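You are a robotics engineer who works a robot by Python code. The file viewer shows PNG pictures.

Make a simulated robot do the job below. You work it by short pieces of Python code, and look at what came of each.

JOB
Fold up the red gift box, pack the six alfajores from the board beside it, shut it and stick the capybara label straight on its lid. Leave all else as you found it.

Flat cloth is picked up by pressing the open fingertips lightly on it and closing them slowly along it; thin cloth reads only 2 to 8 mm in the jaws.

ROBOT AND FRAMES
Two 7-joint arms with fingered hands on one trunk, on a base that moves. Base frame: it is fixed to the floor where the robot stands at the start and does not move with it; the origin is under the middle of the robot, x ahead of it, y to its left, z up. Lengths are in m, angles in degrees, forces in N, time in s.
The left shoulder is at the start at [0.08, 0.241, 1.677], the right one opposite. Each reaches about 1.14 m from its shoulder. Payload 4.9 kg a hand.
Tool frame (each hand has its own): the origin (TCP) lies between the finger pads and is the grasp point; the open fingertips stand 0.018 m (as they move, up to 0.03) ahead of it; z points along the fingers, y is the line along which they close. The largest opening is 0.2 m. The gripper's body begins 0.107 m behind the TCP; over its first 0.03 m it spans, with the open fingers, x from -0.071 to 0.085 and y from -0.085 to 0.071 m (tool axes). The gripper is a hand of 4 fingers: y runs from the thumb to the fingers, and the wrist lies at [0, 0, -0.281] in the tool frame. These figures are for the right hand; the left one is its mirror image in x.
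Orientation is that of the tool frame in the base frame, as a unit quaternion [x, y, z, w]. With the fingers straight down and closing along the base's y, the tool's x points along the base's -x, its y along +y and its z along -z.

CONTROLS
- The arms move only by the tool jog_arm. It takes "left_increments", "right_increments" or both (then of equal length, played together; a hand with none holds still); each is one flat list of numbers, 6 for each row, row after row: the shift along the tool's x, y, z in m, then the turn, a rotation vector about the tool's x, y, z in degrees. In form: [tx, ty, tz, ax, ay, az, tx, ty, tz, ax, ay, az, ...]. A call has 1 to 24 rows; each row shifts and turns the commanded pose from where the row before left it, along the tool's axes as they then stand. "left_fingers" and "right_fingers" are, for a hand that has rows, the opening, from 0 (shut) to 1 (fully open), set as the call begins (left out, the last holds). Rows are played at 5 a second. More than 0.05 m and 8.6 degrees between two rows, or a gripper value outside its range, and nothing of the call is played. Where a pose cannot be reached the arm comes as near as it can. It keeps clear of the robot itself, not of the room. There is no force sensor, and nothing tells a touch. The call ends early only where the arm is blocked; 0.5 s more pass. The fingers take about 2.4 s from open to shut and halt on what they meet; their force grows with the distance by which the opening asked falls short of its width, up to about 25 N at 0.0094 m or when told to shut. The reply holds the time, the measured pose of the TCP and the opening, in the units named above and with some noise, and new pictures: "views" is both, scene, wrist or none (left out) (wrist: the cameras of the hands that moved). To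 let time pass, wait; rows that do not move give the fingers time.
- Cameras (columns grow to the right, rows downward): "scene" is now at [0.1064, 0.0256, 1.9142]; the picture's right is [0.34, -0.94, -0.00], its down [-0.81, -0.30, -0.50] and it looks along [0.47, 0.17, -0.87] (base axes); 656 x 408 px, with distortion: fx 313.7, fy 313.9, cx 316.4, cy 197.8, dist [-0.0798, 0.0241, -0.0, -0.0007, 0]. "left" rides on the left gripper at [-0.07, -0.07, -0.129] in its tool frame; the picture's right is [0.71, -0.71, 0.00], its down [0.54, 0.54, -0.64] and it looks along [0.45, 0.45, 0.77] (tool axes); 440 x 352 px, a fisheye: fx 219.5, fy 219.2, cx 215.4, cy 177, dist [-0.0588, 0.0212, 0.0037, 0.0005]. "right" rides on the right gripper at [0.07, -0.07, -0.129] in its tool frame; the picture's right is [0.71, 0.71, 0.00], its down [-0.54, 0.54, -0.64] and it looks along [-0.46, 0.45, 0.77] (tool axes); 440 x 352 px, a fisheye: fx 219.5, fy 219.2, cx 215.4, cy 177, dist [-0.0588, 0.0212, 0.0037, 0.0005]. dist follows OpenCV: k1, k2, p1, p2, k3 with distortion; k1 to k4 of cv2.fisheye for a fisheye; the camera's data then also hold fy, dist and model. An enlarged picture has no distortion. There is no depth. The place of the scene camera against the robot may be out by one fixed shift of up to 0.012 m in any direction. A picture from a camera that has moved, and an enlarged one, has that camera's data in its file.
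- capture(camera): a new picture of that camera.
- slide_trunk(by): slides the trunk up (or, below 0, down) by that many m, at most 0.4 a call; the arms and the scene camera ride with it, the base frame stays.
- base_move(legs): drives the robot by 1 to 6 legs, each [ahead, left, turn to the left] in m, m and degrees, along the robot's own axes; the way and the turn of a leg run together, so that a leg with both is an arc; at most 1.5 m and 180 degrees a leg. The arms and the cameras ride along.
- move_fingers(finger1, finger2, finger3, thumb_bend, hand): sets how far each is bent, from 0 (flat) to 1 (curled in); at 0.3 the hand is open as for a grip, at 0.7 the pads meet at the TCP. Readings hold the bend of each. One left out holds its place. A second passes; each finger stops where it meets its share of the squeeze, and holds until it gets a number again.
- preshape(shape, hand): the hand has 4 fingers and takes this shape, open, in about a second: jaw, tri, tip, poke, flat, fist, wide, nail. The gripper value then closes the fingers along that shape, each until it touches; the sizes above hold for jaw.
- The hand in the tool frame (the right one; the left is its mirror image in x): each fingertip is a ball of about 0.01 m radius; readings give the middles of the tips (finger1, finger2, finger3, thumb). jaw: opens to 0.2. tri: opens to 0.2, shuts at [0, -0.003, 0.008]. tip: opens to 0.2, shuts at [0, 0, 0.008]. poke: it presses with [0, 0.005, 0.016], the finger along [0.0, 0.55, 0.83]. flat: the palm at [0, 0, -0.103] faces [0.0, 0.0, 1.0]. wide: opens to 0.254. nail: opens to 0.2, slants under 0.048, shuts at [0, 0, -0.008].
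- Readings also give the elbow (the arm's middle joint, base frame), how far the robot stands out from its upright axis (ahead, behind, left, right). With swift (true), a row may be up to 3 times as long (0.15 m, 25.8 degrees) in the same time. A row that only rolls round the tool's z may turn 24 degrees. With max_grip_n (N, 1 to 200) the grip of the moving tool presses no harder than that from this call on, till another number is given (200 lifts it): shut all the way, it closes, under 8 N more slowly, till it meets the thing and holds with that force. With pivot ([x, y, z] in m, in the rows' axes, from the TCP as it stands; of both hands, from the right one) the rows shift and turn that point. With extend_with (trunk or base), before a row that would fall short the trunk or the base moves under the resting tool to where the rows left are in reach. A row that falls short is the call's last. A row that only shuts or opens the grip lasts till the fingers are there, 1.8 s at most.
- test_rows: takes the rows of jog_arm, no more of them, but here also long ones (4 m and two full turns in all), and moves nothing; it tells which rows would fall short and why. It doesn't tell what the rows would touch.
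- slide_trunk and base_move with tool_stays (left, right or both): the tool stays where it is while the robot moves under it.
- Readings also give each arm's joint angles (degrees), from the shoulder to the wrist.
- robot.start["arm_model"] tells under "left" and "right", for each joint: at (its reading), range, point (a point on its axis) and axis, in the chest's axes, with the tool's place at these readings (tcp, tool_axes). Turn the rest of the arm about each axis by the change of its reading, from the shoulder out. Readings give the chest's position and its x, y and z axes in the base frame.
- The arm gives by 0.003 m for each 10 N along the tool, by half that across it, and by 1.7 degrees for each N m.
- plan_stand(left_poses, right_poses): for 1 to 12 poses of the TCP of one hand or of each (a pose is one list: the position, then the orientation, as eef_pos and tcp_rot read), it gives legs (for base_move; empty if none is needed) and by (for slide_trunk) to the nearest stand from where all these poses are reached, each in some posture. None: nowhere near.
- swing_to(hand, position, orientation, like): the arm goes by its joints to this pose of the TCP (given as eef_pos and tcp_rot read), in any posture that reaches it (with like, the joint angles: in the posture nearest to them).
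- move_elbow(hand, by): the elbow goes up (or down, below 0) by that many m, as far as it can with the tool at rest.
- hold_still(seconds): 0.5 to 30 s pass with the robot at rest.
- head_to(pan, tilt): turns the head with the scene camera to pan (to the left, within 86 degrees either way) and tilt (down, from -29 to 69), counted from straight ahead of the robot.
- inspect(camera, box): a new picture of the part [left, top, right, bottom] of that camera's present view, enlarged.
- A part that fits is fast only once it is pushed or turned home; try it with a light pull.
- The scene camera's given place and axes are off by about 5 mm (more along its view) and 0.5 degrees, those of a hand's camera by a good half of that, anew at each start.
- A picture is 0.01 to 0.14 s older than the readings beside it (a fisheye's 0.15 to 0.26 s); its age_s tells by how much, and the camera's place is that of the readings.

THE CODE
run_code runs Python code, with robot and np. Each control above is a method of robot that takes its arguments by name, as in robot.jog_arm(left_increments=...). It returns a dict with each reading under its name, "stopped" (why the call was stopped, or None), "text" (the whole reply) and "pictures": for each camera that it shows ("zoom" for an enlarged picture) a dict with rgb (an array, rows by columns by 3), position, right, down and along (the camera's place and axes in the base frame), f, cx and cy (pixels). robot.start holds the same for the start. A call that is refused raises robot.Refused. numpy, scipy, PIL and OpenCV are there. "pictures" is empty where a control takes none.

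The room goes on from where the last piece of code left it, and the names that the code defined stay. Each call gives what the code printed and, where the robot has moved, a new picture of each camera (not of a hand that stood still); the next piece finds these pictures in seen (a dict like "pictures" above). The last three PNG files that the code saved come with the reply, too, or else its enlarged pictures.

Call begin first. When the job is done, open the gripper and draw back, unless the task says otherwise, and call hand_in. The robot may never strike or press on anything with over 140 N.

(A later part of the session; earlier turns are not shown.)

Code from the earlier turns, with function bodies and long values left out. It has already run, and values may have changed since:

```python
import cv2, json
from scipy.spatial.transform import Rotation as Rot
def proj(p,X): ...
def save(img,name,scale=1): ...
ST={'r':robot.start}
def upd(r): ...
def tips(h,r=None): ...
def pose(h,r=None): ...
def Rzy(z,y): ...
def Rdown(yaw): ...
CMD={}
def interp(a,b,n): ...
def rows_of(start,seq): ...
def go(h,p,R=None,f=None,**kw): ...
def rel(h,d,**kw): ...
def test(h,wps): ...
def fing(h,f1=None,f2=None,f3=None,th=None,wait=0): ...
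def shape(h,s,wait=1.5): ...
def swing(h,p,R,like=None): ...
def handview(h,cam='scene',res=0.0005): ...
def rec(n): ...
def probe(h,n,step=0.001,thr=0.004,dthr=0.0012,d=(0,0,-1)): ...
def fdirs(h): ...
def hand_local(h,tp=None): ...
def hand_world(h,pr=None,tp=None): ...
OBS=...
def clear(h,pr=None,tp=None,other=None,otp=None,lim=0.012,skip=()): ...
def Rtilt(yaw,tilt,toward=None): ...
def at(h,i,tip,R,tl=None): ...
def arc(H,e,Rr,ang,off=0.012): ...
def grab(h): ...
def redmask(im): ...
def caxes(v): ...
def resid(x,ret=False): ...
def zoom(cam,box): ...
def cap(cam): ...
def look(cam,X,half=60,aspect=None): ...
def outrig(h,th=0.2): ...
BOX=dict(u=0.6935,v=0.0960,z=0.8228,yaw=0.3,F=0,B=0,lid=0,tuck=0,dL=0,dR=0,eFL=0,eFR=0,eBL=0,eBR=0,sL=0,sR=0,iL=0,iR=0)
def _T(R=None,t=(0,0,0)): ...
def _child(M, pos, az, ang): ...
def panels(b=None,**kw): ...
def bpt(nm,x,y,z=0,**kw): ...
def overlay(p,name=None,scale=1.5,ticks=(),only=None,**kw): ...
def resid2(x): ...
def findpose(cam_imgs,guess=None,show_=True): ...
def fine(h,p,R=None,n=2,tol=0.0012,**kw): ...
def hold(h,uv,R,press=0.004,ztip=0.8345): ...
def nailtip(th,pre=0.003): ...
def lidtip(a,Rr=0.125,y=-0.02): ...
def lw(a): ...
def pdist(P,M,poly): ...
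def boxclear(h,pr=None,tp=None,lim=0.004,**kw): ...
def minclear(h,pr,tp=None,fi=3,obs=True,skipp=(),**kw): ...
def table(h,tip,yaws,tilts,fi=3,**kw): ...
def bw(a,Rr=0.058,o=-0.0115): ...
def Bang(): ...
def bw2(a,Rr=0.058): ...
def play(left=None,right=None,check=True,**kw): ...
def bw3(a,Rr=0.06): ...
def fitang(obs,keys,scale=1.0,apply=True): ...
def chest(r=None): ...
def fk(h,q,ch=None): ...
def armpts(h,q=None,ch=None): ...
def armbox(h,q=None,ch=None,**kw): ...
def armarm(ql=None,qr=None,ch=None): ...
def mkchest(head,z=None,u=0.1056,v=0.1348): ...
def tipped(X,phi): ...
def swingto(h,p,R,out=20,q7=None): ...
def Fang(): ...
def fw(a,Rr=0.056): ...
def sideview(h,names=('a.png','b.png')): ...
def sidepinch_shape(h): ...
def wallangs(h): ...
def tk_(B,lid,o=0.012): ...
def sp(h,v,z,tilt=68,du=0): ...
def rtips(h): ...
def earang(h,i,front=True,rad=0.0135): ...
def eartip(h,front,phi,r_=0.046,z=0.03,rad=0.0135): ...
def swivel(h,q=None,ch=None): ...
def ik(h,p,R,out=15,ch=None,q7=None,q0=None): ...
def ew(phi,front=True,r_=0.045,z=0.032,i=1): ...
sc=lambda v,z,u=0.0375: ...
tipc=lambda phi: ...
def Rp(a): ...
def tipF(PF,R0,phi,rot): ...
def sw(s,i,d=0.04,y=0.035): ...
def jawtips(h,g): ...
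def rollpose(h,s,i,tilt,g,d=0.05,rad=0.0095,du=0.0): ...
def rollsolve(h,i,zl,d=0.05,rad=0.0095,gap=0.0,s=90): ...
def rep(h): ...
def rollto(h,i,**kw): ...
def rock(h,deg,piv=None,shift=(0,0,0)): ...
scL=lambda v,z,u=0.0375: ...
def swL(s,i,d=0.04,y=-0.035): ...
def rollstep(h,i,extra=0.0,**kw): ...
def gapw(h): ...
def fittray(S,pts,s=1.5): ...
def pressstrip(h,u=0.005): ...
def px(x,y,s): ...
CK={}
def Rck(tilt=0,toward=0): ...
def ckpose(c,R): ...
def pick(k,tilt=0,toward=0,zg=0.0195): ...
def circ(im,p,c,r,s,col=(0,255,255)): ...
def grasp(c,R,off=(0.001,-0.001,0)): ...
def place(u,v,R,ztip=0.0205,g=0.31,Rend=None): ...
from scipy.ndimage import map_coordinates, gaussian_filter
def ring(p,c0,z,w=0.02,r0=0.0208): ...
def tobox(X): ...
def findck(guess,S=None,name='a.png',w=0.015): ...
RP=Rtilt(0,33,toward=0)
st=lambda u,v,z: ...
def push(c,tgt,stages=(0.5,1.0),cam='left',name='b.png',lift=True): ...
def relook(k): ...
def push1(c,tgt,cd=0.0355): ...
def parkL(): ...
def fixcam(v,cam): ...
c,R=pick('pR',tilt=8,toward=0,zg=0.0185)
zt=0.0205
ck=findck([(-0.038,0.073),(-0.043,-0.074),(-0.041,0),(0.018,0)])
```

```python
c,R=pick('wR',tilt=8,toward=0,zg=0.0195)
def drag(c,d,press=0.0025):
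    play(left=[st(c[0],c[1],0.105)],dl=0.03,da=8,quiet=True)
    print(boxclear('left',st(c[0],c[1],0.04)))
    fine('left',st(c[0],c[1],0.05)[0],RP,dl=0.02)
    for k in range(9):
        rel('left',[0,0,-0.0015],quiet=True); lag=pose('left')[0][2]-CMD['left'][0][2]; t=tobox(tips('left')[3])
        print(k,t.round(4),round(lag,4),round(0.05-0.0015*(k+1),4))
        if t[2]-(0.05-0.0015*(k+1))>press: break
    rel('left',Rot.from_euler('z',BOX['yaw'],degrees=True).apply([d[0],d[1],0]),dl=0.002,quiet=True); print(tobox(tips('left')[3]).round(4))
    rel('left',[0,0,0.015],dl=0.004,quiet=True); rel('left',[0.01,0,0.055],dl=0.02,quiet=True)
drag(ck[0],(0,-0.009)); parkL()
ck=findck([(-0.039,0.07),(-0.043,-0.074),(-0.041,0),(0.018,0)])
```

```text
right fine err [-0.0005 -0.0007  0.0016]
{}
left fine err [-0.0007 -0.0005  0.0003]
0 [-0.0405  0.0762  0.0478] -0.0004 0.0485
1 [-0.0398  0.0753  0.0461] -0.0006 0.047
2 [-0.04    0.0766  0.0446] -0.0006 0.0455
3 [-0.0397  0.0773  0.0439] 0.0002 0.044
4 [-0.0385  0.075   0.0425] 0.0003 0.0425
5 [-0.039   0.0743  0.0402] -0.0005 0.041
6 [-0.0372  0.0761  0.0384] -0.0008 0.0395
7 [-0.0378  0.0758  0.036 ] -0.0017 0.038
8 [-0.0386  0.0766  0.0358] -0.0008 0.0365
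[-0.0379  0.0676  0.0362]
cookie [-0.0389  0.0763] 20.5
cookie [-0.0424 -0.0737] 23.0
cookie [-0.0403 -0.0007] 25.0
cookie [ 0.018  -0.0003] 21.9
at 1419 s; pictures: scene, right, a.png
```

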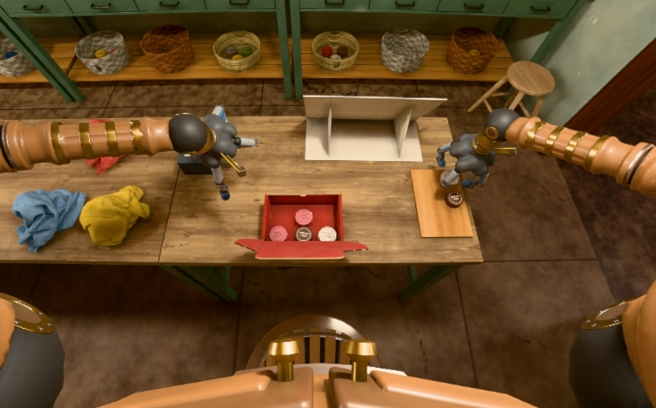

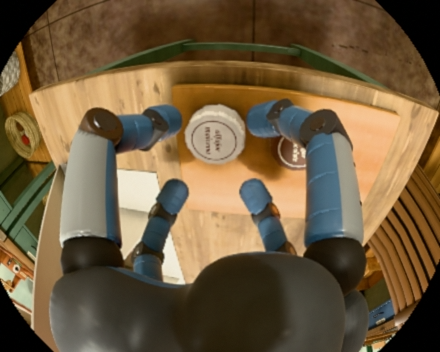

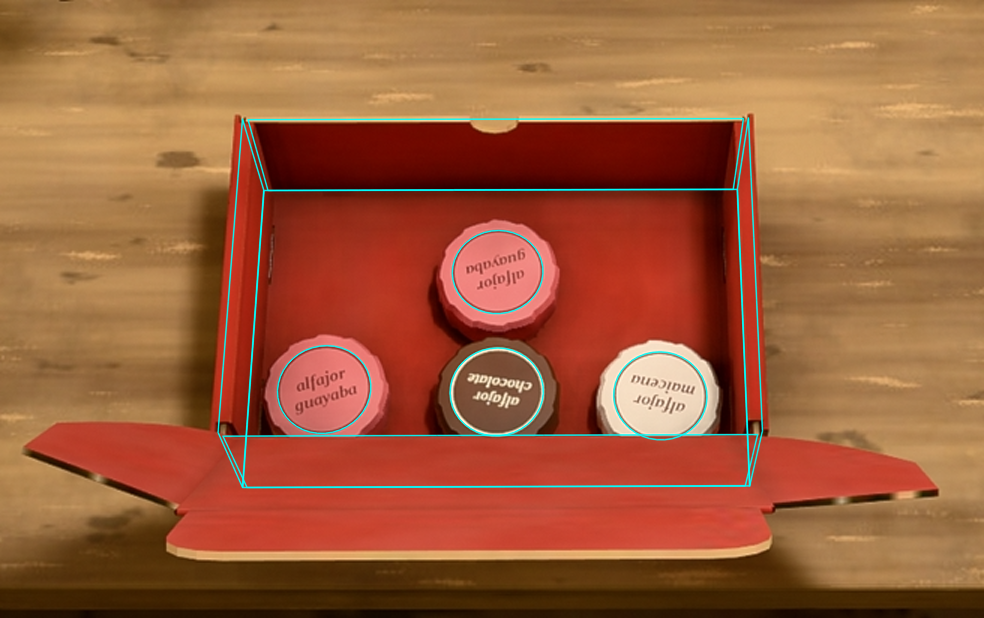

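```python
def drag(c,d,press=0.0015,z0=0.042,n=8):
    play(left=[st(c[0],c[1],0.105)],dl=0.03,da=8,quiet=True)
    fine('left',st(c[0],c[1],z0)[0],RP,dl=0.02); t0=np.array(ST['r']['left_fingertips'][3])
    for k in range(n):
        rel('left',[0,0,-0.0015],quiet=True); lag=pose('left')[0][2]-CMD['left'][0][2]; t=tobox(tips('left')[3]); dt=np.array(ST['r']['left_fingertips'][3])-t0
        print(k,t.round(4),round(lag,4),round(z0-0.0015*(k+1),4),dt.round(4))
        if t[2]-(z0-0.0015*(k+1))>press or np.linalg.norm(dt)>0.003: break
    rel('left',Rot.from_euler('z',BOX['yaw'],degrees=True).apply([d[0],d[1],0]),dl=0.002,quiet=True); print(tobox(tips('left')[3]).round(4),ST['r']['left_fingertips'][3])
    rel('left',[0,0,0.015],dl=0.004,quiet=True); rel('left',[0.01,0,0.06],dl=0.02,quiet=True)
drag((-0.037,0.078),(0,-0.009)); parkL()
ck=findck([(-0.039,0.07),(-0.043,-0.074),(-0.041,0),(0.018,0)])
```

```text
left fine err [ 0.0002  0.0006 -0.0006]
0 [-0.037   0.0787  0.0418] 0.0015 0.0405 [0. 0. 0.]
1 [-0.037   0.0782  0.0391] 0.0003 0.039 [0. 0. 0.]
2 [-0.0358  0.0784  0.0379] 0.0006 0.0375 [0. 0. 0.]
3 [-0.0357  0.0794  0.0371] 0.0016 0.036 [0. 0. 0.]
4 [-0.036   0.0794  0.0358] 0.0018 0.0345 [0. 0. 0.]
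5 [-0.0392  0.0789  0.0331] 0.0005 0.033 [-0.0006 -0.0027 -0.0007]
6 [-0.0438  0.078   0.0334] 0.0009 0.0315 [-0.0003 -0.0055 -0.0037]
[-0.038   0.0692  0.0344] [-0.0003, -0.1466, -0.0143]
cookie [-0.0454  0.0711] 18.7
cookie [-0.0423 -0.0737] 22.6
cookie [-0.0403 -0.0007] 25.0
cookie [ 0.0183 -0.0003] 21.8
at 1433 s; pictures: scene, a.png
```

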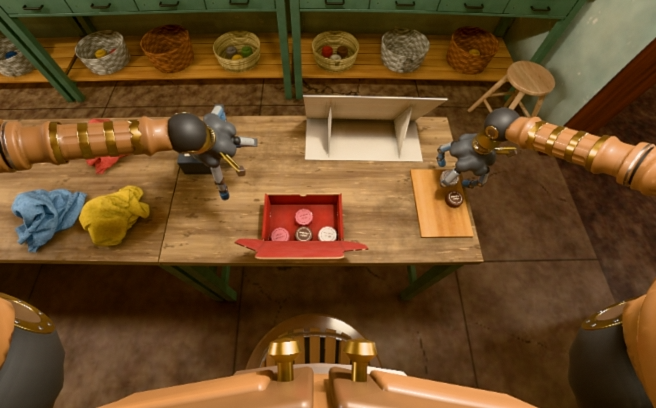

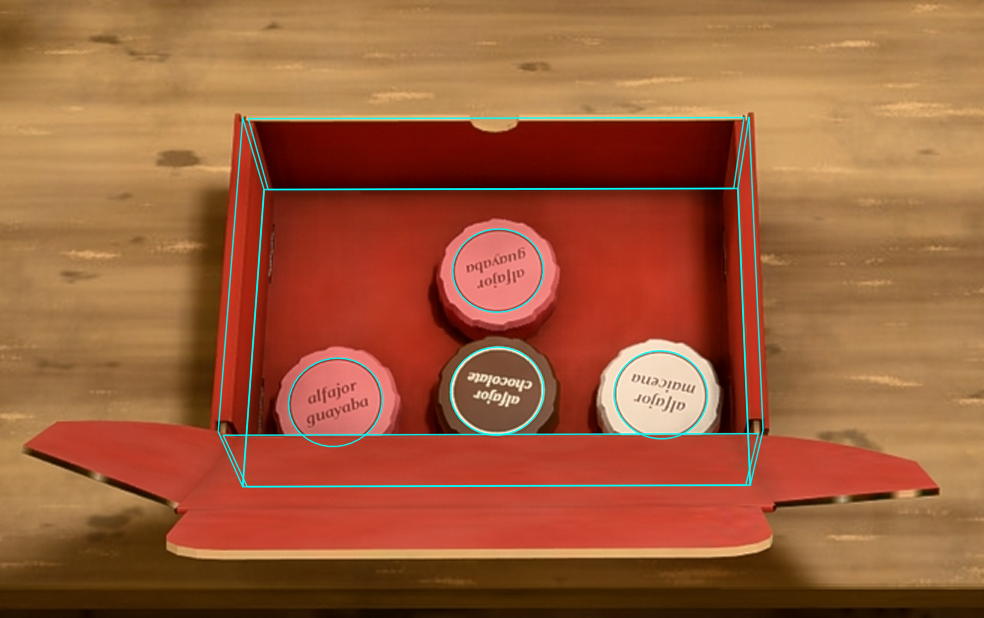

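```python
def findck(guess,S=None,name='a.png',w=0.015):
    S=S or look('scene',bpt('base',0,0.0,0.03),45); im=overlay(S,None,1.5,only=['base','F','sL','sR','B']); out=[]
    for g in guess:
        X,s=ring(S,bpt('base',g[0],g[1],0),0.8475,w); out.append(tobox(X)[:2]); circ(im,S,X,0.0208,1.5); print('cookie',out[-1].round(4),round(s,1))
    save(im,name); return out
ZS=0.0155
c4=findck([(0.02,0)])[0]
push1(c4,(0.023,0.035),cd=0.0378); parkL()
c4=findck([(0.023,0.035)])[0]
push1(c4,(0.025,0.066),cd=0.0378); parkL()
ck=findck([(-0.044,0.071),(-0.041,-0.074),(-0.039,0),(0.025,0.066)])
```

```text
cookie [0.02 0.  ] 24.2
{'table:th': 0.004} {'base:thT': 0.003} {'base:thT': 0.003}
left fine err [-0.0006 -0.0005  0.0009]
tip [ 0.0163 -0.0465  0.0153] [ 0.0162 -0.0438]
tip [ 0.0209 -0.0058  0.0168] [ 0.0198 -0.0027]
cookie [0.0224 0.0333] 23.1
{'table:th': 0.004} {'base:thT': 0.003} {'base:thT': 0.003}
left fine err [ 0.0012 -0.0003 -0.0004]
tip [ 0.0182 -0.0121  0.0143] [ 0.0189 -0.0106]
tip [0.0214 0.0263 0.0155] [0.022  0.0283]
cookie [-0.044   0.0723] 18.9
cookie [-0.0404 -0.073 ] 23.4
cookie [-0.0384 -0.    ] 25.0
cookie [0.025  0.0663] 24.1
at 1455 s; pictures: scene, a.png
```

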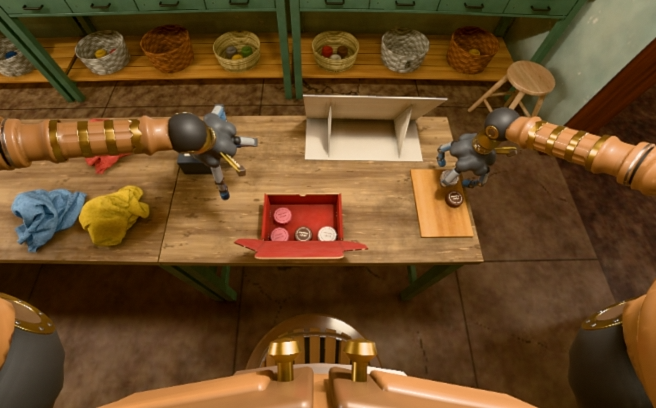

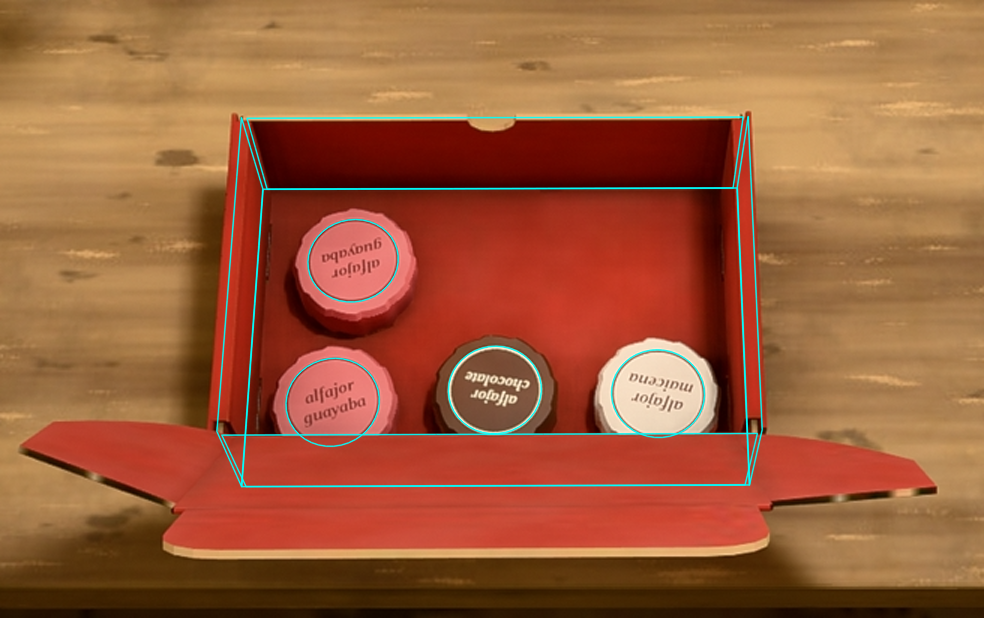

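```python
def relook(k):
    P=look('right',CK[k],70); X,s=ring(P,CK[k],0.855,0.008,r0=0.0206)
    im=cv2.resize(np.ascontiguousarray(P['rgb']),None,fx=1.4,fy=1.4); circ(im,P,X,0.0206,1.4); save(im,'c.png')
    print(k,'off',(X-CK[k])[:2].round(4),round(s,1)); return (X-CK[k])[:2] if s>4 else np.zeros(2)
o=relook('wR'); c=np.r_[CK['wR'][:2],0.8295+0.0185]
grasp(c,R,off=(o[0],o[1],0))
assert 0.045<ST['r']['right_finger_gap']<0.06
place(0.020,-0.003,R,ztip=0.0195,g=0.30)
go('right',[0.62,-0.10,0.96],dl=0.03,quiet=True)
ck=findck([(-0.044,0.071),(-0.041,-0.074),(-0.039,0),(0.025,0.066),(0.02,-0.003)])
```

```text
wR off [ 0.0053 -0.0023] 25.0
right fine err [ 0.0001 -0.0001 -0.    ]
gap 0.0529 [[0.0343, 0.0006, 0.0081], [0.0001, 0.0356, 0.0079], [-0.0369, -0.0003, 0.0082], [0.0007, -0.0363, 0.0075]]
gap 0.0529
{} {'table:f1': 0.006, 'table:f2': 0.006} {'base:f1T': 0.005, 'base:f2T': 0.005, 'F:f3': 0.004, 'F:th': 0.005}
right fine err [ 0.0001 -0.0004  0.0009]
right tips [[-0.0036, -0.0283, 0.0145], [-0.0029, 0.0214, 0.0149], [0.0482, 0.0214, 0.0219], [0.0461, -0.0306, 0.0225]] bend [0.6, 0.6, 0.59, 0.59] errL [-0.0004  0.002  -0.0017] errR [ 0.0017 -0.001  -0.0001]
right tips [[-0.0067, -0.0317, 0.0139], [-0.0056, 0.0234, 0.0133], [0.0507, 0.0253, 0.0224], [0.0481, -0.033, 0.0219]] bend [0.58, 0.58, 0.57, 0.58] errL [-0.0004  0.0021 -0.0018] errR [ 0.0014 -0.0011 -0.0004]
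cookie [-0.0384  0.0733] 18.7
cookie [-0.0404 -0.076 ] 19.8
cookie [-0.0343  0.0012] 25.0
cookie [0.0297 0.0666] 23.1
cookie [ 0.0253 -0.0021] 25.0
at 1477 s; pictures: scene, right, c.png, a.png
```

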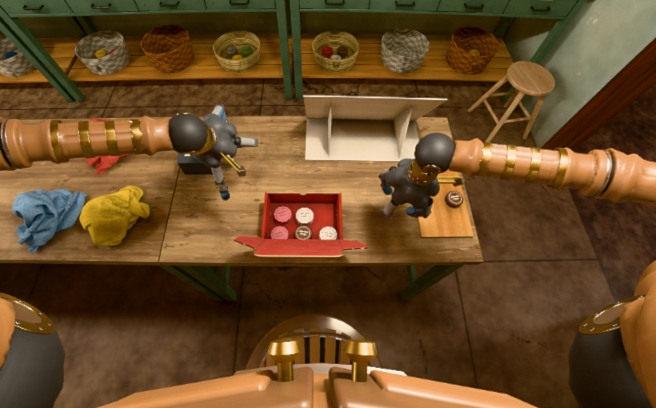

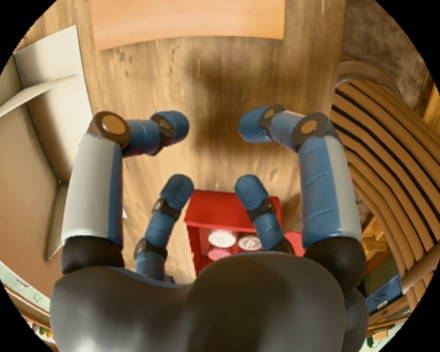

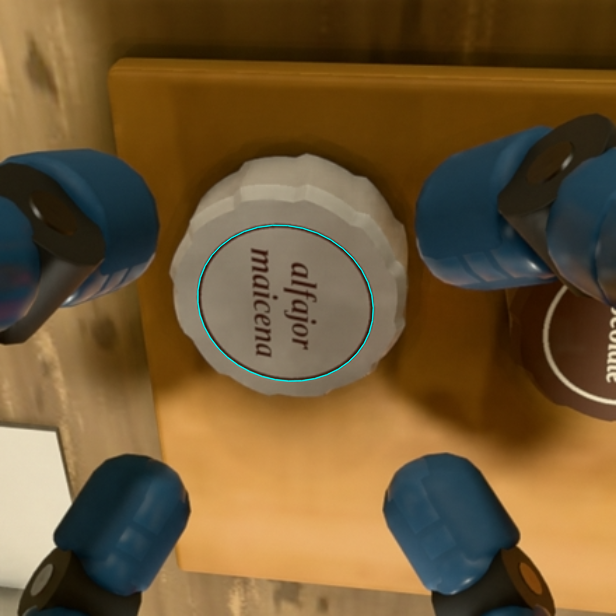

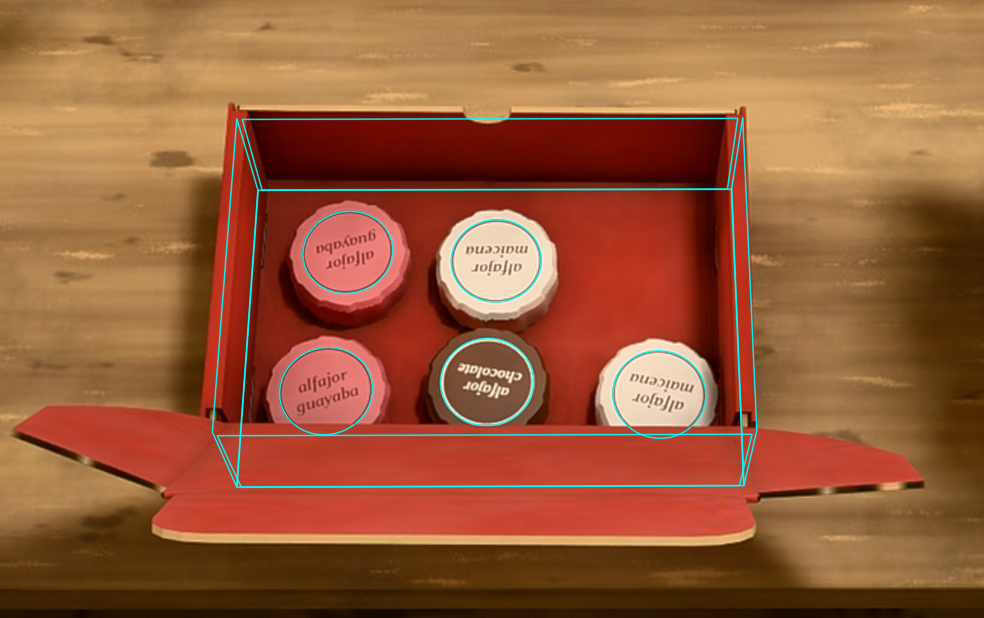

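```python
S=look('scene',bpt('base',0,0.0,0.03),45); save(S['rgb'],'b.png',1.5)
def trayfit(S):
    """fit u,v,yaw to the bright top edge of F and the two side strips by edge search"""
    g=gaussian_filter(np.asarray(S['rgb'],float)[:,:,1],0.6)
    def samp(W): q=proj(S,W); return map_coordinates(g,[q[:,1],q[:,0]],order=1)
    best=None
    def score(u,v,yaw):
        kw=dict(u=u,v=v,yaw=yaw); M=panels(**kw)['base'][0]; s=0
        for sg in (1,-1):
            us=np.linspace(-0.06,0.06,13)
            W=lambda w: (M@np.c_[us,np.full(13,sg*w),np.full(13,0.075),np.ones(13)].T).T[:,:3]
            s+=np.mean(samp(W(0.1185))-samp(W(0.1160)))
        vs=np.r_[np.linspace(-0.1,-0.02,9),np.linspace(0.02,0.1,9)]
        W=lambda x: (M@np.c_[np.full(18,x),vs,np.full(18,0.071),np.ones(18)].T).T[:,:3]
        s+=np.mean(samp(W(0.0742))-samp(W(0.0722)))
        return s
    x=np.array([BOX['u'],BOX['v'],BOX['yaw']])
    for it in range(3):
        for k,(w,stp) in enumerate(((0.012,0.0004),(0.012,0.0004),(3,0.1))):
            c=[x+np.eye(3)[k]*d for d in np.arange(-w,w+1e-9,stp)]; x=c[int(np.argmax([score(*y) for y in c]))]
    print('tray',x.round(4),round(score(*x),1)); BOX.update(u=x[0],v=x[1],yaw=x[2])
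print(BOX['u'],BOX['v'],BOX['yaw']); trayfit(S)
ck=findck([(-0.044,0.071),(-0.043,-0.076),(-0.039,0),(0.025,0.066),(0.02,-0.003)],S)
```

```text
0.5990334238387873 0.17370345530119388 0.6190785675369482
tray [0.6046 0.1757 0.0191] 224.8
cookie [-0.0447  0.071 ] 18.9
cookie [-0.0453 -0.0783] 19.7
cookie [-0.0397 -0.0013] 25.0
cookie [0.0234 0.065 ] 23.3
cookie [ 0.0197 -0.0037] 25.0
at 1477 s; pictures: b.png, a.png
```

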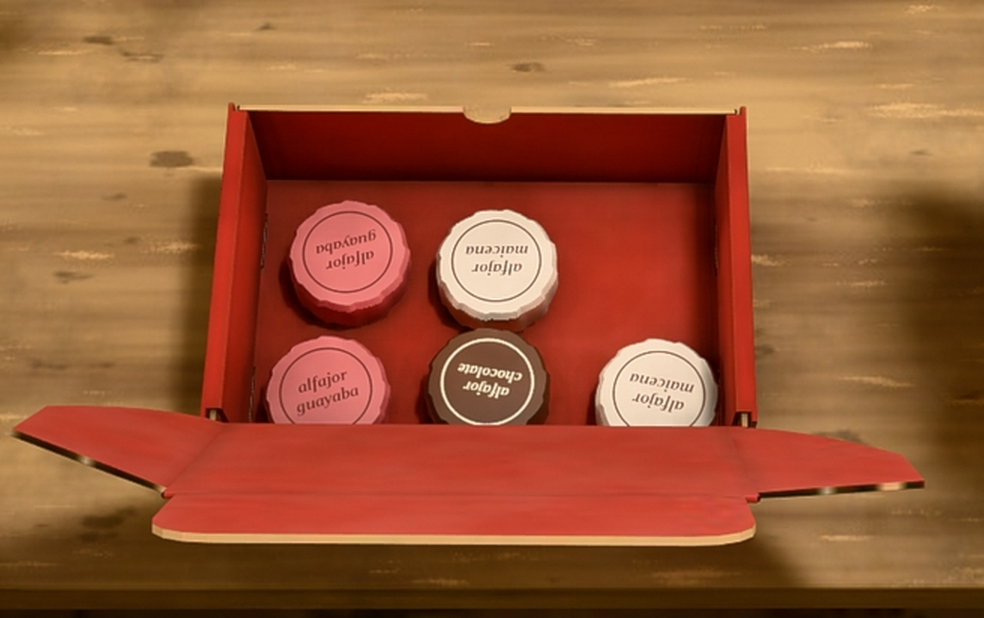

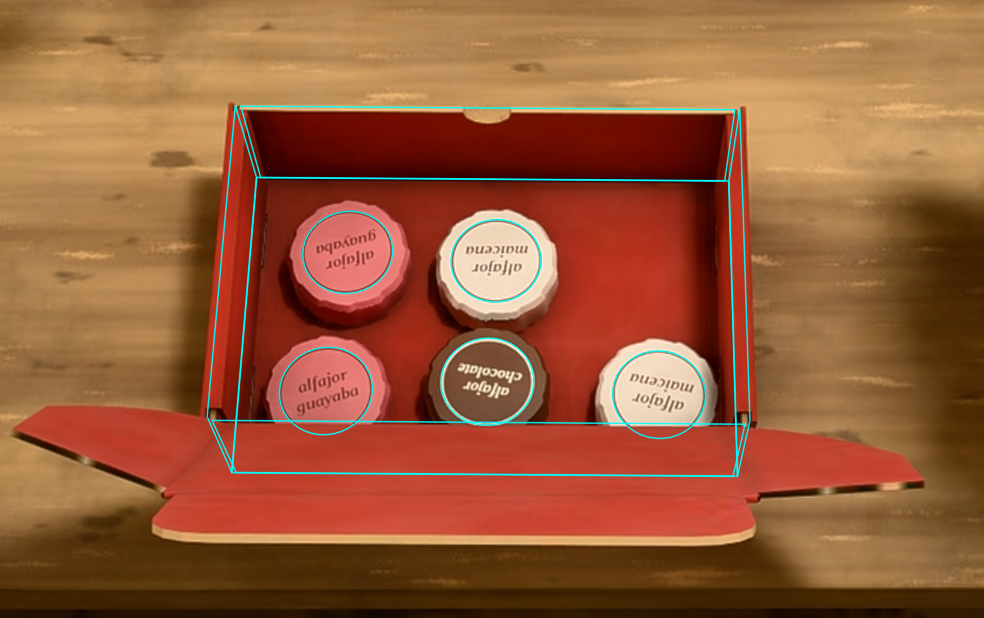

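```python
BOX['v']=0.1751
c,R=pick('cR',tilt=8,toward=0,zg=0.0195)
drag((0.021,-0.006),(0.004,-0.032),z0=0.04); parkL()
c5=findck([(0.02,-0.033)])[0]
```

```text
right fine err [ 0.0002 -0.0013  0.0011]
left fine err [-0.0002 -0.0003 -0.0022]
0 [ 0.0198 -0.0075  0.0375] -0.0003 0.0385 [0. 0. 0.]
1 [ 0.0206 -0.0066  0.0349] -0.0014 0.037 [0. 0. 0.]
2 [ 0.0203 -0.0071  0.0331] -0.0016 0.0355 [ 0.0006 -0.0011 -0.0002]
3 [ 0.0177 -0.0066  0.0346] -0.0005 0.034 [ 0.0008 -0.0008 -0.0015]
4 [ 0.0175 -0.0061  0.0326] -0.001 0.0325 [ 0.0006 -0.003  -0.0029]
[ 0.0159 -0.0403  0.0346] [-0.0004, -0.1523, -0.0193]
cookie [ 0.0207 -0.0347] 25.0
at 1499 s; pictures: scene, right, left, a.png
```

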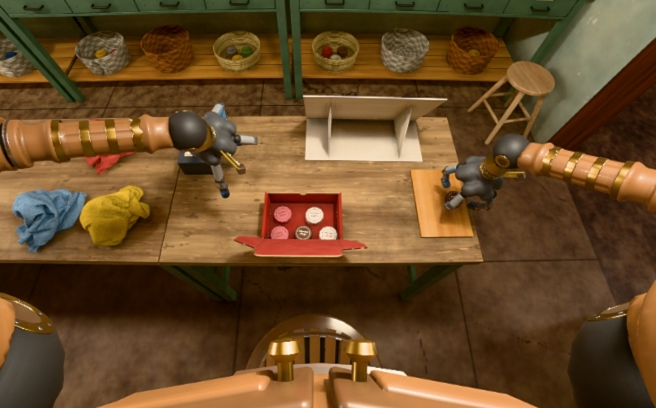

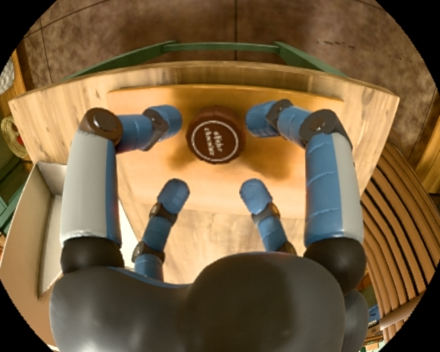

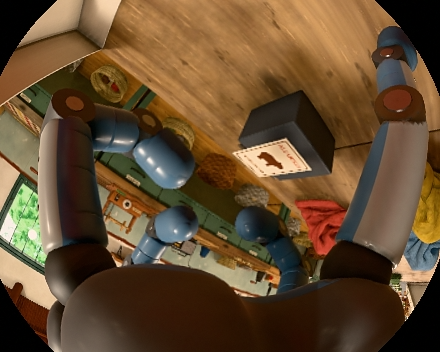

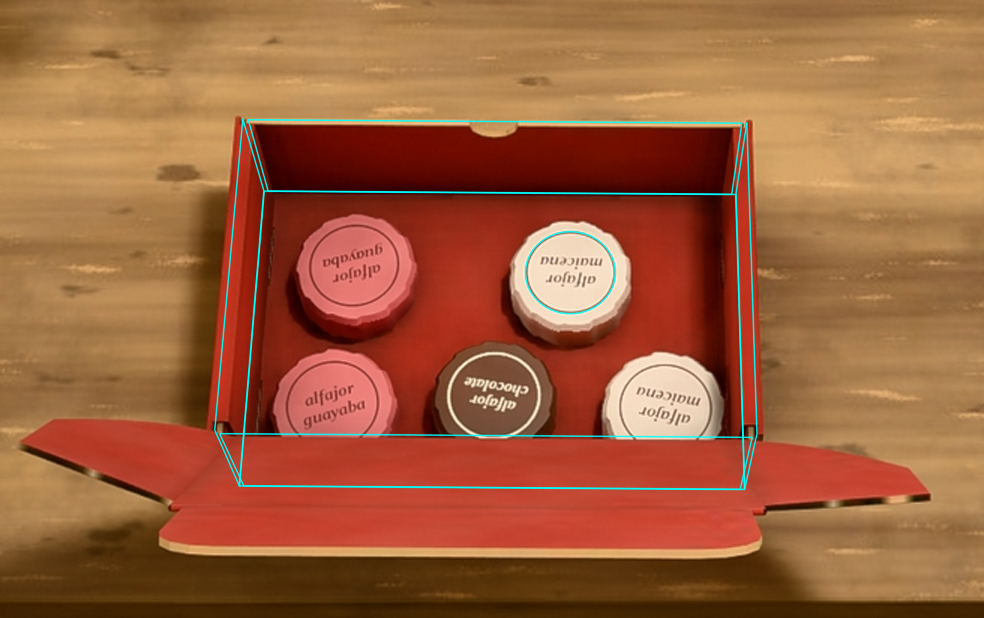

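```python
push1(c5,(0.023,-0.0645),cd=0.0378); parkL()
ck=findck([(-0.044,0.071),(-0.045,-0.078),(-0.039,0),(0.024,0.065),(0.023,-0.066)])
o=relook('cR'); c=np.r_[CK['cR'][:2],0.8295+0.0185]
grasp(c,R,off=(o[0],o[1],0))
assert 0.045<ST['r']['right_finger_gap']<0.06
def place(u,v,R,ztip=0.0205,g=0.31):
    top=ckpose(bpt('base',u,v,0.122),R); cur=CMD['right'][0]
    play(right=[(np.r_[cur[:2],top[0][2]],R),(np.array([0.62,-0.02,top[0][2]]),R),top],dl=0.025,quiet=True)
    fine('right',ckpose(bpt('base',u,v,0.055),R)[0],R,dl=0.015)
    go('right',ckpose(bpt('base',u,v,ztip+0.003),R)[0],dl=0.006,quiet=True)
    go('right',ckpose(bpt('base',u,v,ztip-0.001),R)[0],dl=0.002,quiet=True); rep('right')
    go('right',CMD['right'][0],f=g,quiet=True); upd(robot.hold_still(seconds=0.6)); rep('right')
    rel('right',[-0.001,0,0.03],dl=0.006,quiet=True); go('right',top[0],R,dl=0.02,quiet=True)
place(0.018,0.0,R,ztip=0.0195,g=0.29)
go('right',[0.62,-0.10,0.96],dl=0.03,quiet=True)
S=look('scene',bpt('base',0,0.0,0.03),45); trayfit(S)
ck=findck([(-0.044,0.071),(-0.045,-0.078),(-0.039,0),(0.024,0.065),(0.023,-0.066),(0.018,0)],S)
```

```text
{'table:th': 0.005} {} {}
left fine err [-0.0004  0.0004 -0.0009]
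tip [0.0162 0.0103 0.0135] [0.0173 0.0092]
tip [ 0.0175 -0.0272  0.0147] [ 0.0201 -0.0268]
cookie [-0.0447  0.0713] 19.5
cookie [-0.0453 -0.078 ] 19.8
cookie [-0.0397 -0.001 ] 25.0
cookie [0.0237 0.0653] 24.4
cookie [ 0.0217 -0.0634] 25.0
cR off [ 0.0036 -0.0013] 25.0
right fine err [-0.0006  0.0006  0.0012]
gap 0.0539 [[0.0363, -0.0007, 0.0079], [0.0, 0.0351, 0.0079], [-0.0334, 0.0004, 0.0076], [-0.0002, -0.0357, 0.0067]]
gap 0.0539
right fine err [ 0.0004  0.0011 -0.0005]
right tips [[-0.0068, -0.025, 0.0175], [-0.0062, 0.026, 0.0174], [0.0414, 0.0249, 0.0245], [0.042, -0.0238, 0.0242]] bend [0.6, 0.6, 0.6, 0.59] errL [-0.0022  0.0014 -0.0045] errR [0.0003 0.0011 0.0024]
right tips [[-0.0089, -0.0262, 0.0173], [-0.0085, 0.0275, 0.0172], [0.043, 0.0268, 0.0259], [0.044, -0.0258, 0.0247]] bend [0.59, 0.59, 0.6, 0.58] errL [-0.0023  0.0012 -0.0044] errR [-0.      0.0009  0.0026]
tray [ 0.6054  0.1755 -0.0809] 227.0
cookie [-0.0453  0.072 ] 18.8
cookie [-0.0454 -0.0783] 19.9
cookie [-0.0403 -0.001 ] 25.0
cookie [0.023 0.065] 23.5
cookie [ 0.0213 -0.0637] 25.0
cookie [0.0187 0.0006] 25.0
at 1534 s; pictures: scene, right, left, c.png, a.png
```

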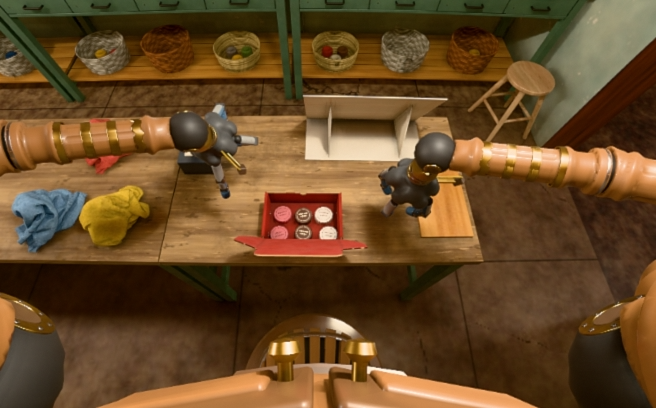

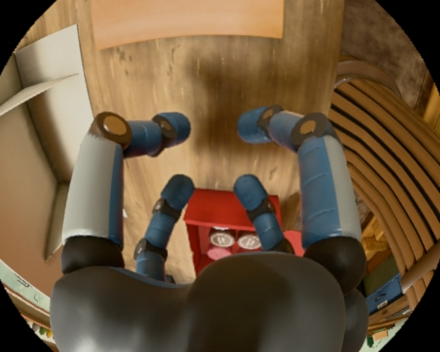

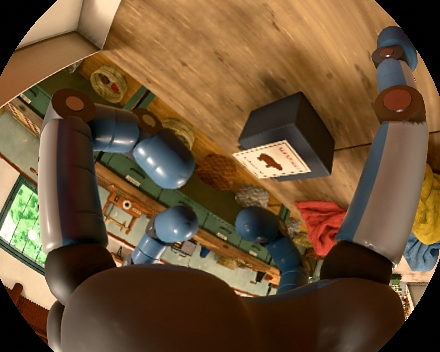

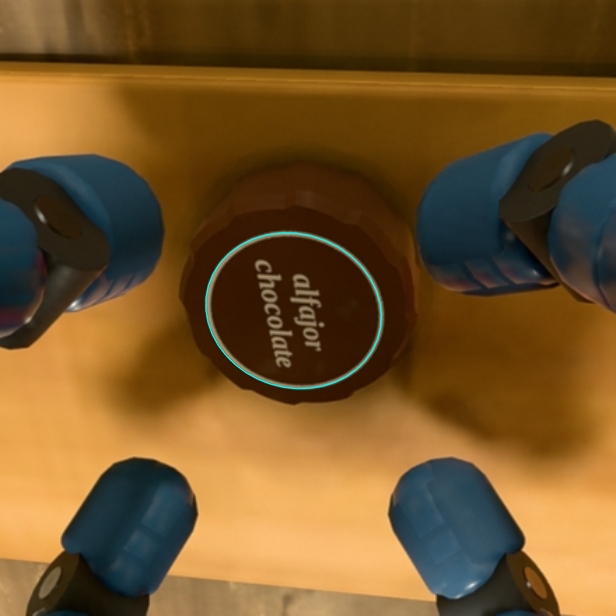

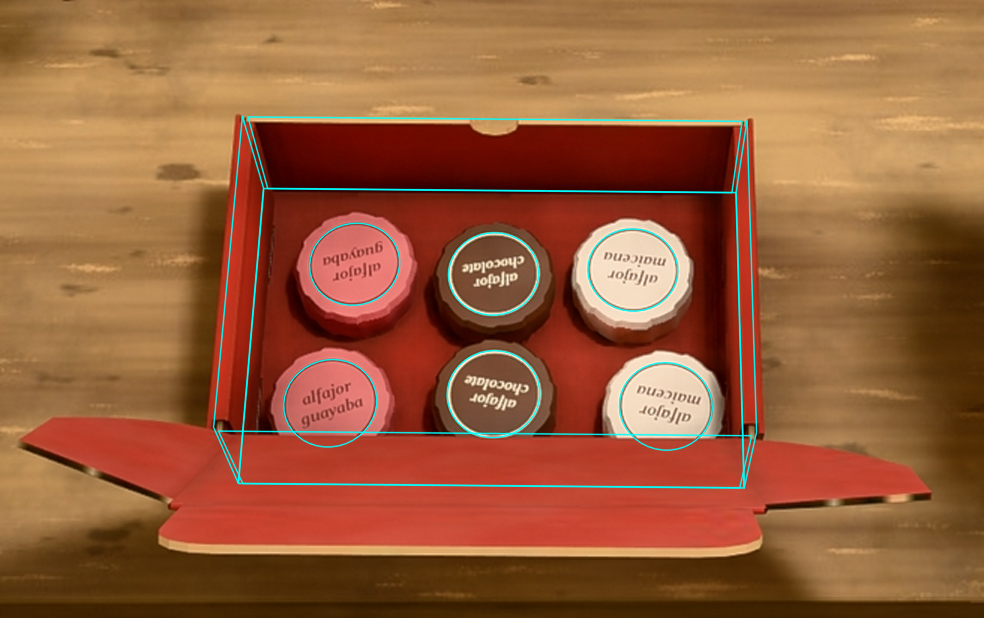

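```python
go('right',[0.62,-0.2,0.97],dl=0.03,quiet=True)
BOX['v']=0.1749
print(boxclear('left',st(-0.04,-0.075,0.034),lim=0.006),boxclear('left',st(-0.04,0.072,0.034),lim=0.006))
drag((-0.040,-0.075),(0.006,0.015),z0=0.04)
drag((-0.040,0.072),(0.006,-0.009),z0=0.04); parkL()
S=look('scene',bpt('base',0,0.0,0.03),45); trayfit(S)
ck=findck([(-0.042,0.066),(-0.042,-0.066),(-0.039,0),(0.024,0.065),(0.023,-0.066),(0.018,0)],S)
```

```text
{} {}
left fine err [ 0.0013 -0.0001  0.002 ]
0 [-0.0398 -0.0751  0.0394] 0.0009 0.0385 [0. 0. 0.]
1 [-0.0397 -0.075   0.0375] 0.0005 0.037 [0. 0. 0.]
2 [-0.0406 -0.0753  0.0367] 0.0012 0.0355 [0. 0. 0.]
3 [-0.0402 -0.0747  0.0361] 0.0014 0.034 [0. 0. 0.]
[-0.035  -0.0603  0.0359] [0.0, -0.1479, -0.016]
left fine err [ 0.0001 -0.0028  0.0002]
0 [-0.0388  0.07    0.0376] -0.0 0.0385 [0. 0. 0.]
1 [-0.0397  0.0695  0.0369] 0.0008 0.037 [0. 0. 0.]
2 [-0.0394  0.0695  0.0344] -0.0002 0.0355 [0. 0. 0.]
3 [-0.0429  0.0698  0.0356] 0.0003 0.034 [ 0.0004 -0.0018 -0.0031]
[-0.0398  0.0629  0.035 ] [0.0003, -0.1506, -0.0181]
tray [0.6054 0.1753 0.0191] 224.6
cookie [-0.045   0.0703] 19.3
cookie [-0.045 -0.077] 19.8
cookie [-0.0403 -0.001 ] 25.0
cookie [0.0233 0.065 ] 24.2
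cookie [ 0.0213 -0.0637] 25.0
cookie [0.019  0.0006] 25.0
at 1559 s; pictures: scene, right, a.png
```

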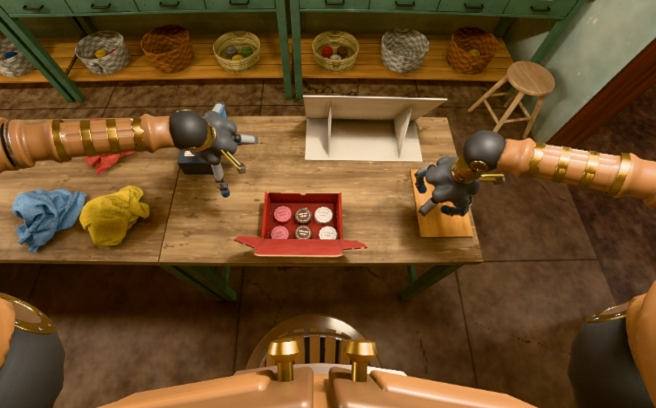

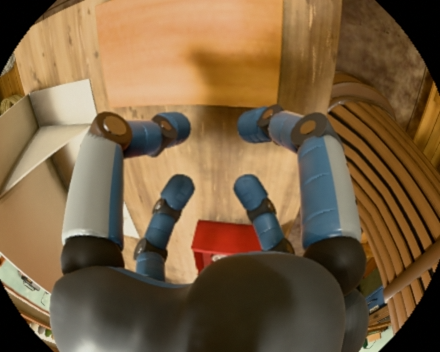

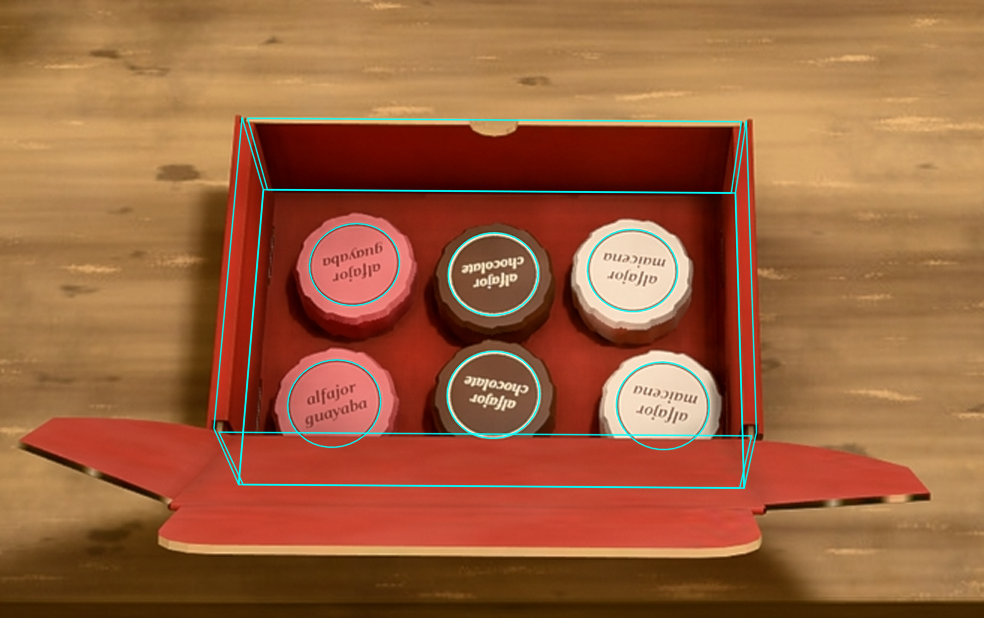

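```python
c=(-0.038,-0.075)
play(left=[st(c[0],c[1],0.105)],dl=0.03,da=8,quiet=True)
fine('left',st(c[0],c[1],0.04)[0],RP,dl=0.02)
rel('left',[0,0,-0.0085],dl=0.002,quiet=True); print(tobox(tips('left')[3]).round(4),ST['r']['left_fingertips'][3])
rel('left',[0.009,0.013,0],dl=0.002,quiet=True); print(tobox(tips('left')[3]).round(4),ST['r']['left_fingertips'][3])
rel('left',[0,0,0.015],dl=0.004,quiet=True); rel('left',[0.01,0,0.06],dl=0.02,quiet=True); parkL()
S=look('scene',bpt('base',0,0.0,0.03),45); trayfit(S)
ck=findck([(-0.042,0.068),(-0.042,-0.068),(-0.039,0),(0.024,0.065),(0.023,-0.066),(0.018,0)],S)
```

```text
left fine err [-0.0008 -0.0006 -0.0016]
[-0.0409 -0.0754  0.0335] [0.0002, -0.148, -0.015]
[-0.0332 -0.0659  0.0332] [0.0002, -0.148, -0.015]
tray [ 0.6054  0.1757 -0.0809] 226.3
cookie [-0.045  0.07 ] 18.8
cookie [-0.0373 -0.0687] 25.0
cookie [-0.04   -0.0014] 25.0
cookie [0.0233 0.065 ] 23.4
cookie [ 0.0213 -0.064 ] 24.9
cookie [0.019  0.0003] 25.0
at 1573 s; pictures: scene, a.png
```

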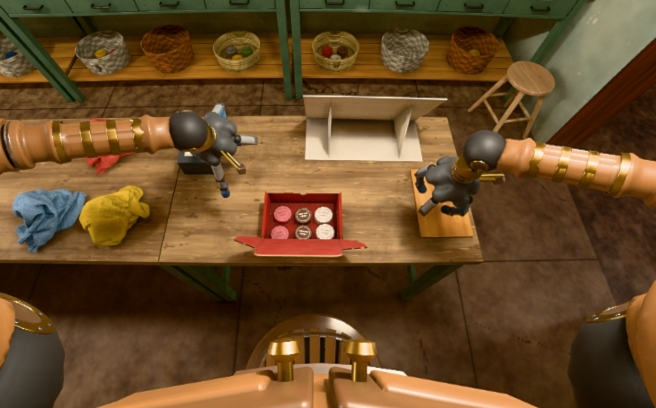

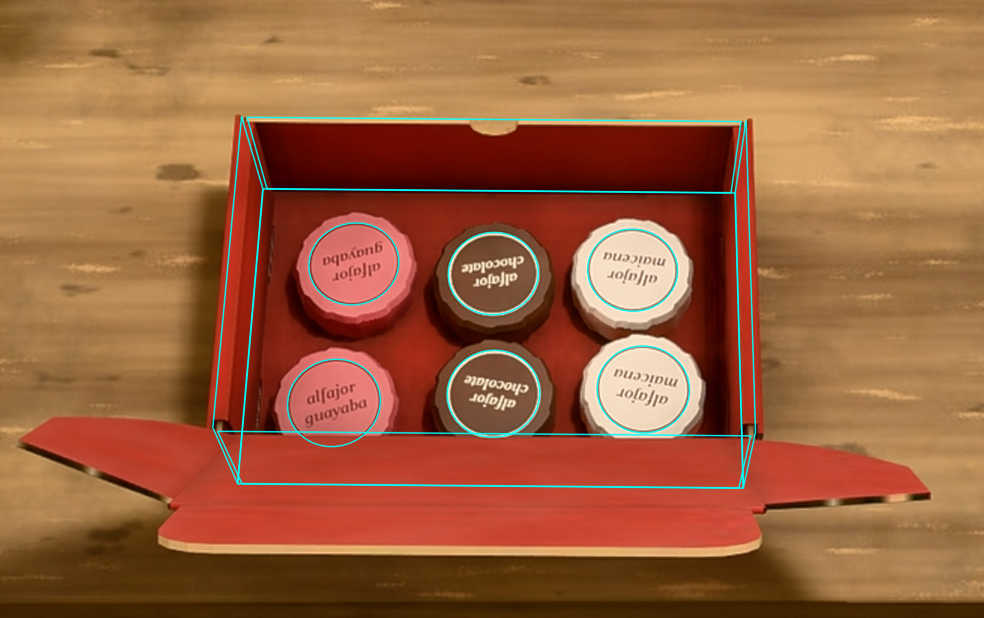

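```python
BOX.update(v=0.1752,F=89.5,B=89.5)
S=look('scene',bpt('base',-0.03,0.0,0.06),50); overlay(S,'a.png',1.5,ticks=[('tuck','lid',(.067,0.0),range(-36,-19,2))])
RB=Rdown(-135+BOX['yaw'])
play(left=[(np.array([0.68,0.40,1.0]),Rdown(-20))],dl=0.03,da=8,quiet=True)
shape('left','jaw',1.0)
go('left',[0.68,0.38,0.98],f=0.2,quiet=True); upd(robot.hold_still(seconds=2.0))
wl=[(np.array([0.68,0.36,0.97]),RB),(bpt('base',0.074,0.045,0.115),RB)]
test('left',wl+[(bpt('base',0.074,0.045,0.055),RB)])
def tuckpose(tau,al=-22,sep=0.088,w=0.078,d=0.05,hold=62,down=12):
    t=min(tau,hold); M=panels(lid=al)['lid'][0]; ex,ey,en=M[:3,0],M[:3,1],M[:3,2]
    Pp=lambda t_: bpt('tuck',d,w,-0.0095,lid=al,tuck=t_)
    P=Pp(t); l=np.linalg.inv(M)@np.r_[P,1]; dn=l[2]-0.0115; roll=np.arcsin(dn/sep)
    y=ex*np.cos(roll)+en*np.sin(roll); fr=en*np.cos(roll)-ex*np.sin(roll)
    k=np.radians(np.interp(t,[0,15,50],[0,3,20])); z=-ey*np.cos(k)-fr*np.sin(k)
    R=Rot.from_rotvec(fr*np.radians(down)*np.sign(np.cross(fr,z)@-y))*Rzy(z,y)
    return (Pp(tau)-R.apply([0,sep/2/np.cos(np.radians(down)),0.008]),R)
TPt=np.array([[0.098,0,0.008],[0,0.045,0.008],[-0.098,0,0.008],[0,-0.045,0.008]]); q=[89,31,-99,87,101,-82,-100]
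for tau in (0,15,30,45,62,80,104):
    pr=tuckpose(tau); q,e,ea=ik('right',pr[0],pr[1],out=45,q0=q)
    print(tau,pr[0].round(3),pr[1].apply([0,0,1]).round(2),boxclear('right',pr,TPt,lim=0.005,lid=-22,tuck=tau),clear('right',pr,TPt,other=(bpt('base',0.074,0.045,0.055),RB)),q.round(0),round(e,4))
```

```text
every row is in reach
left fingertips at the last pose, as now bent (base frame): [[0.688, 0.142, 0.868], [0.684, 0.109, 0.868], [0.716, 0.105, 0.868], [0.724, 0.14, 0.867]]
0 [0.472 0.08  1.036] [ 0.12  0.98 -0.17] {'lid:thT': 0.0, 'lid:th': 0.002, 'tuck:f2': 0.0, 'tuck:f2T': -0.002, 'dR:thT': 0.001, 'dR:th': 0.001} {} [ 105.   51. -141.  118.  121.  -42. -137.] 0.0003
15 [0.479 0.08  1.039] [ 0.05  0.98 -0.21] {'lid:thT': 0.0, 'lid:th': 0.001, 'tuck:f2': 0.001, 'tuck:f2T': -0.002, 'dR:thT': 0.001, 'dR:th': 0.001} {} [ 105.   48. -136.  118.  114.  -50. -120.] 0.0002
30 [0.487 0.08  1.039] [-0.1   0.96 -0.25] {'lid:thT': -0.0, 'lid:th': 0.002, 'tuck:f2': 0.001, 'tuck:f2T': -0.002, 'dR:thT': 0.001, 'dR:th': 0.001} {} [ 105.   40. -128.  115.  105.  -67. -103.] 0.0001
45 [0.496 0.081 1.037] [-0.26  0.93 -0.25] {'lid:thT': -0.0, 'lid:th': 0.002, 'tuck:f2': 0.001, 'tuck:f2T': -0.002, 'dR:thT': 0.001, 'dR:th': 0.002} {} [  98.   34. -119.  109.  104.  -81.  -94.] 0.0
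62 [0.505 0.081 1.03 ] [-0.33  0.92 -0.22] {'lid:thT': -0.0, 'lid:th': 0.001, 'tuck:f2': 0.003, 'tuck:f2T': -0.002, 'dR:thT': 0.001, 'dR:th': 0.001} {} [  91.   33. -113.  103.  107.  -84.  -89.] 0.0
80 [0.517 0.081 1.021] [-0.33  0.92 -0.22] {'tuck:f2T': -0.002} {} [  89.   32. -111.  100.  107.  -85.  -91.] 0.0
104 [0.528 0.081 1.003] [-0.33  0.92 -0.22] {'tuck:f2T': -0.002} {} [  86.   31. -109.   96.  107.  -85.  -93.] 0.0
at 1580 s; pictures: scene, left, a.png
```

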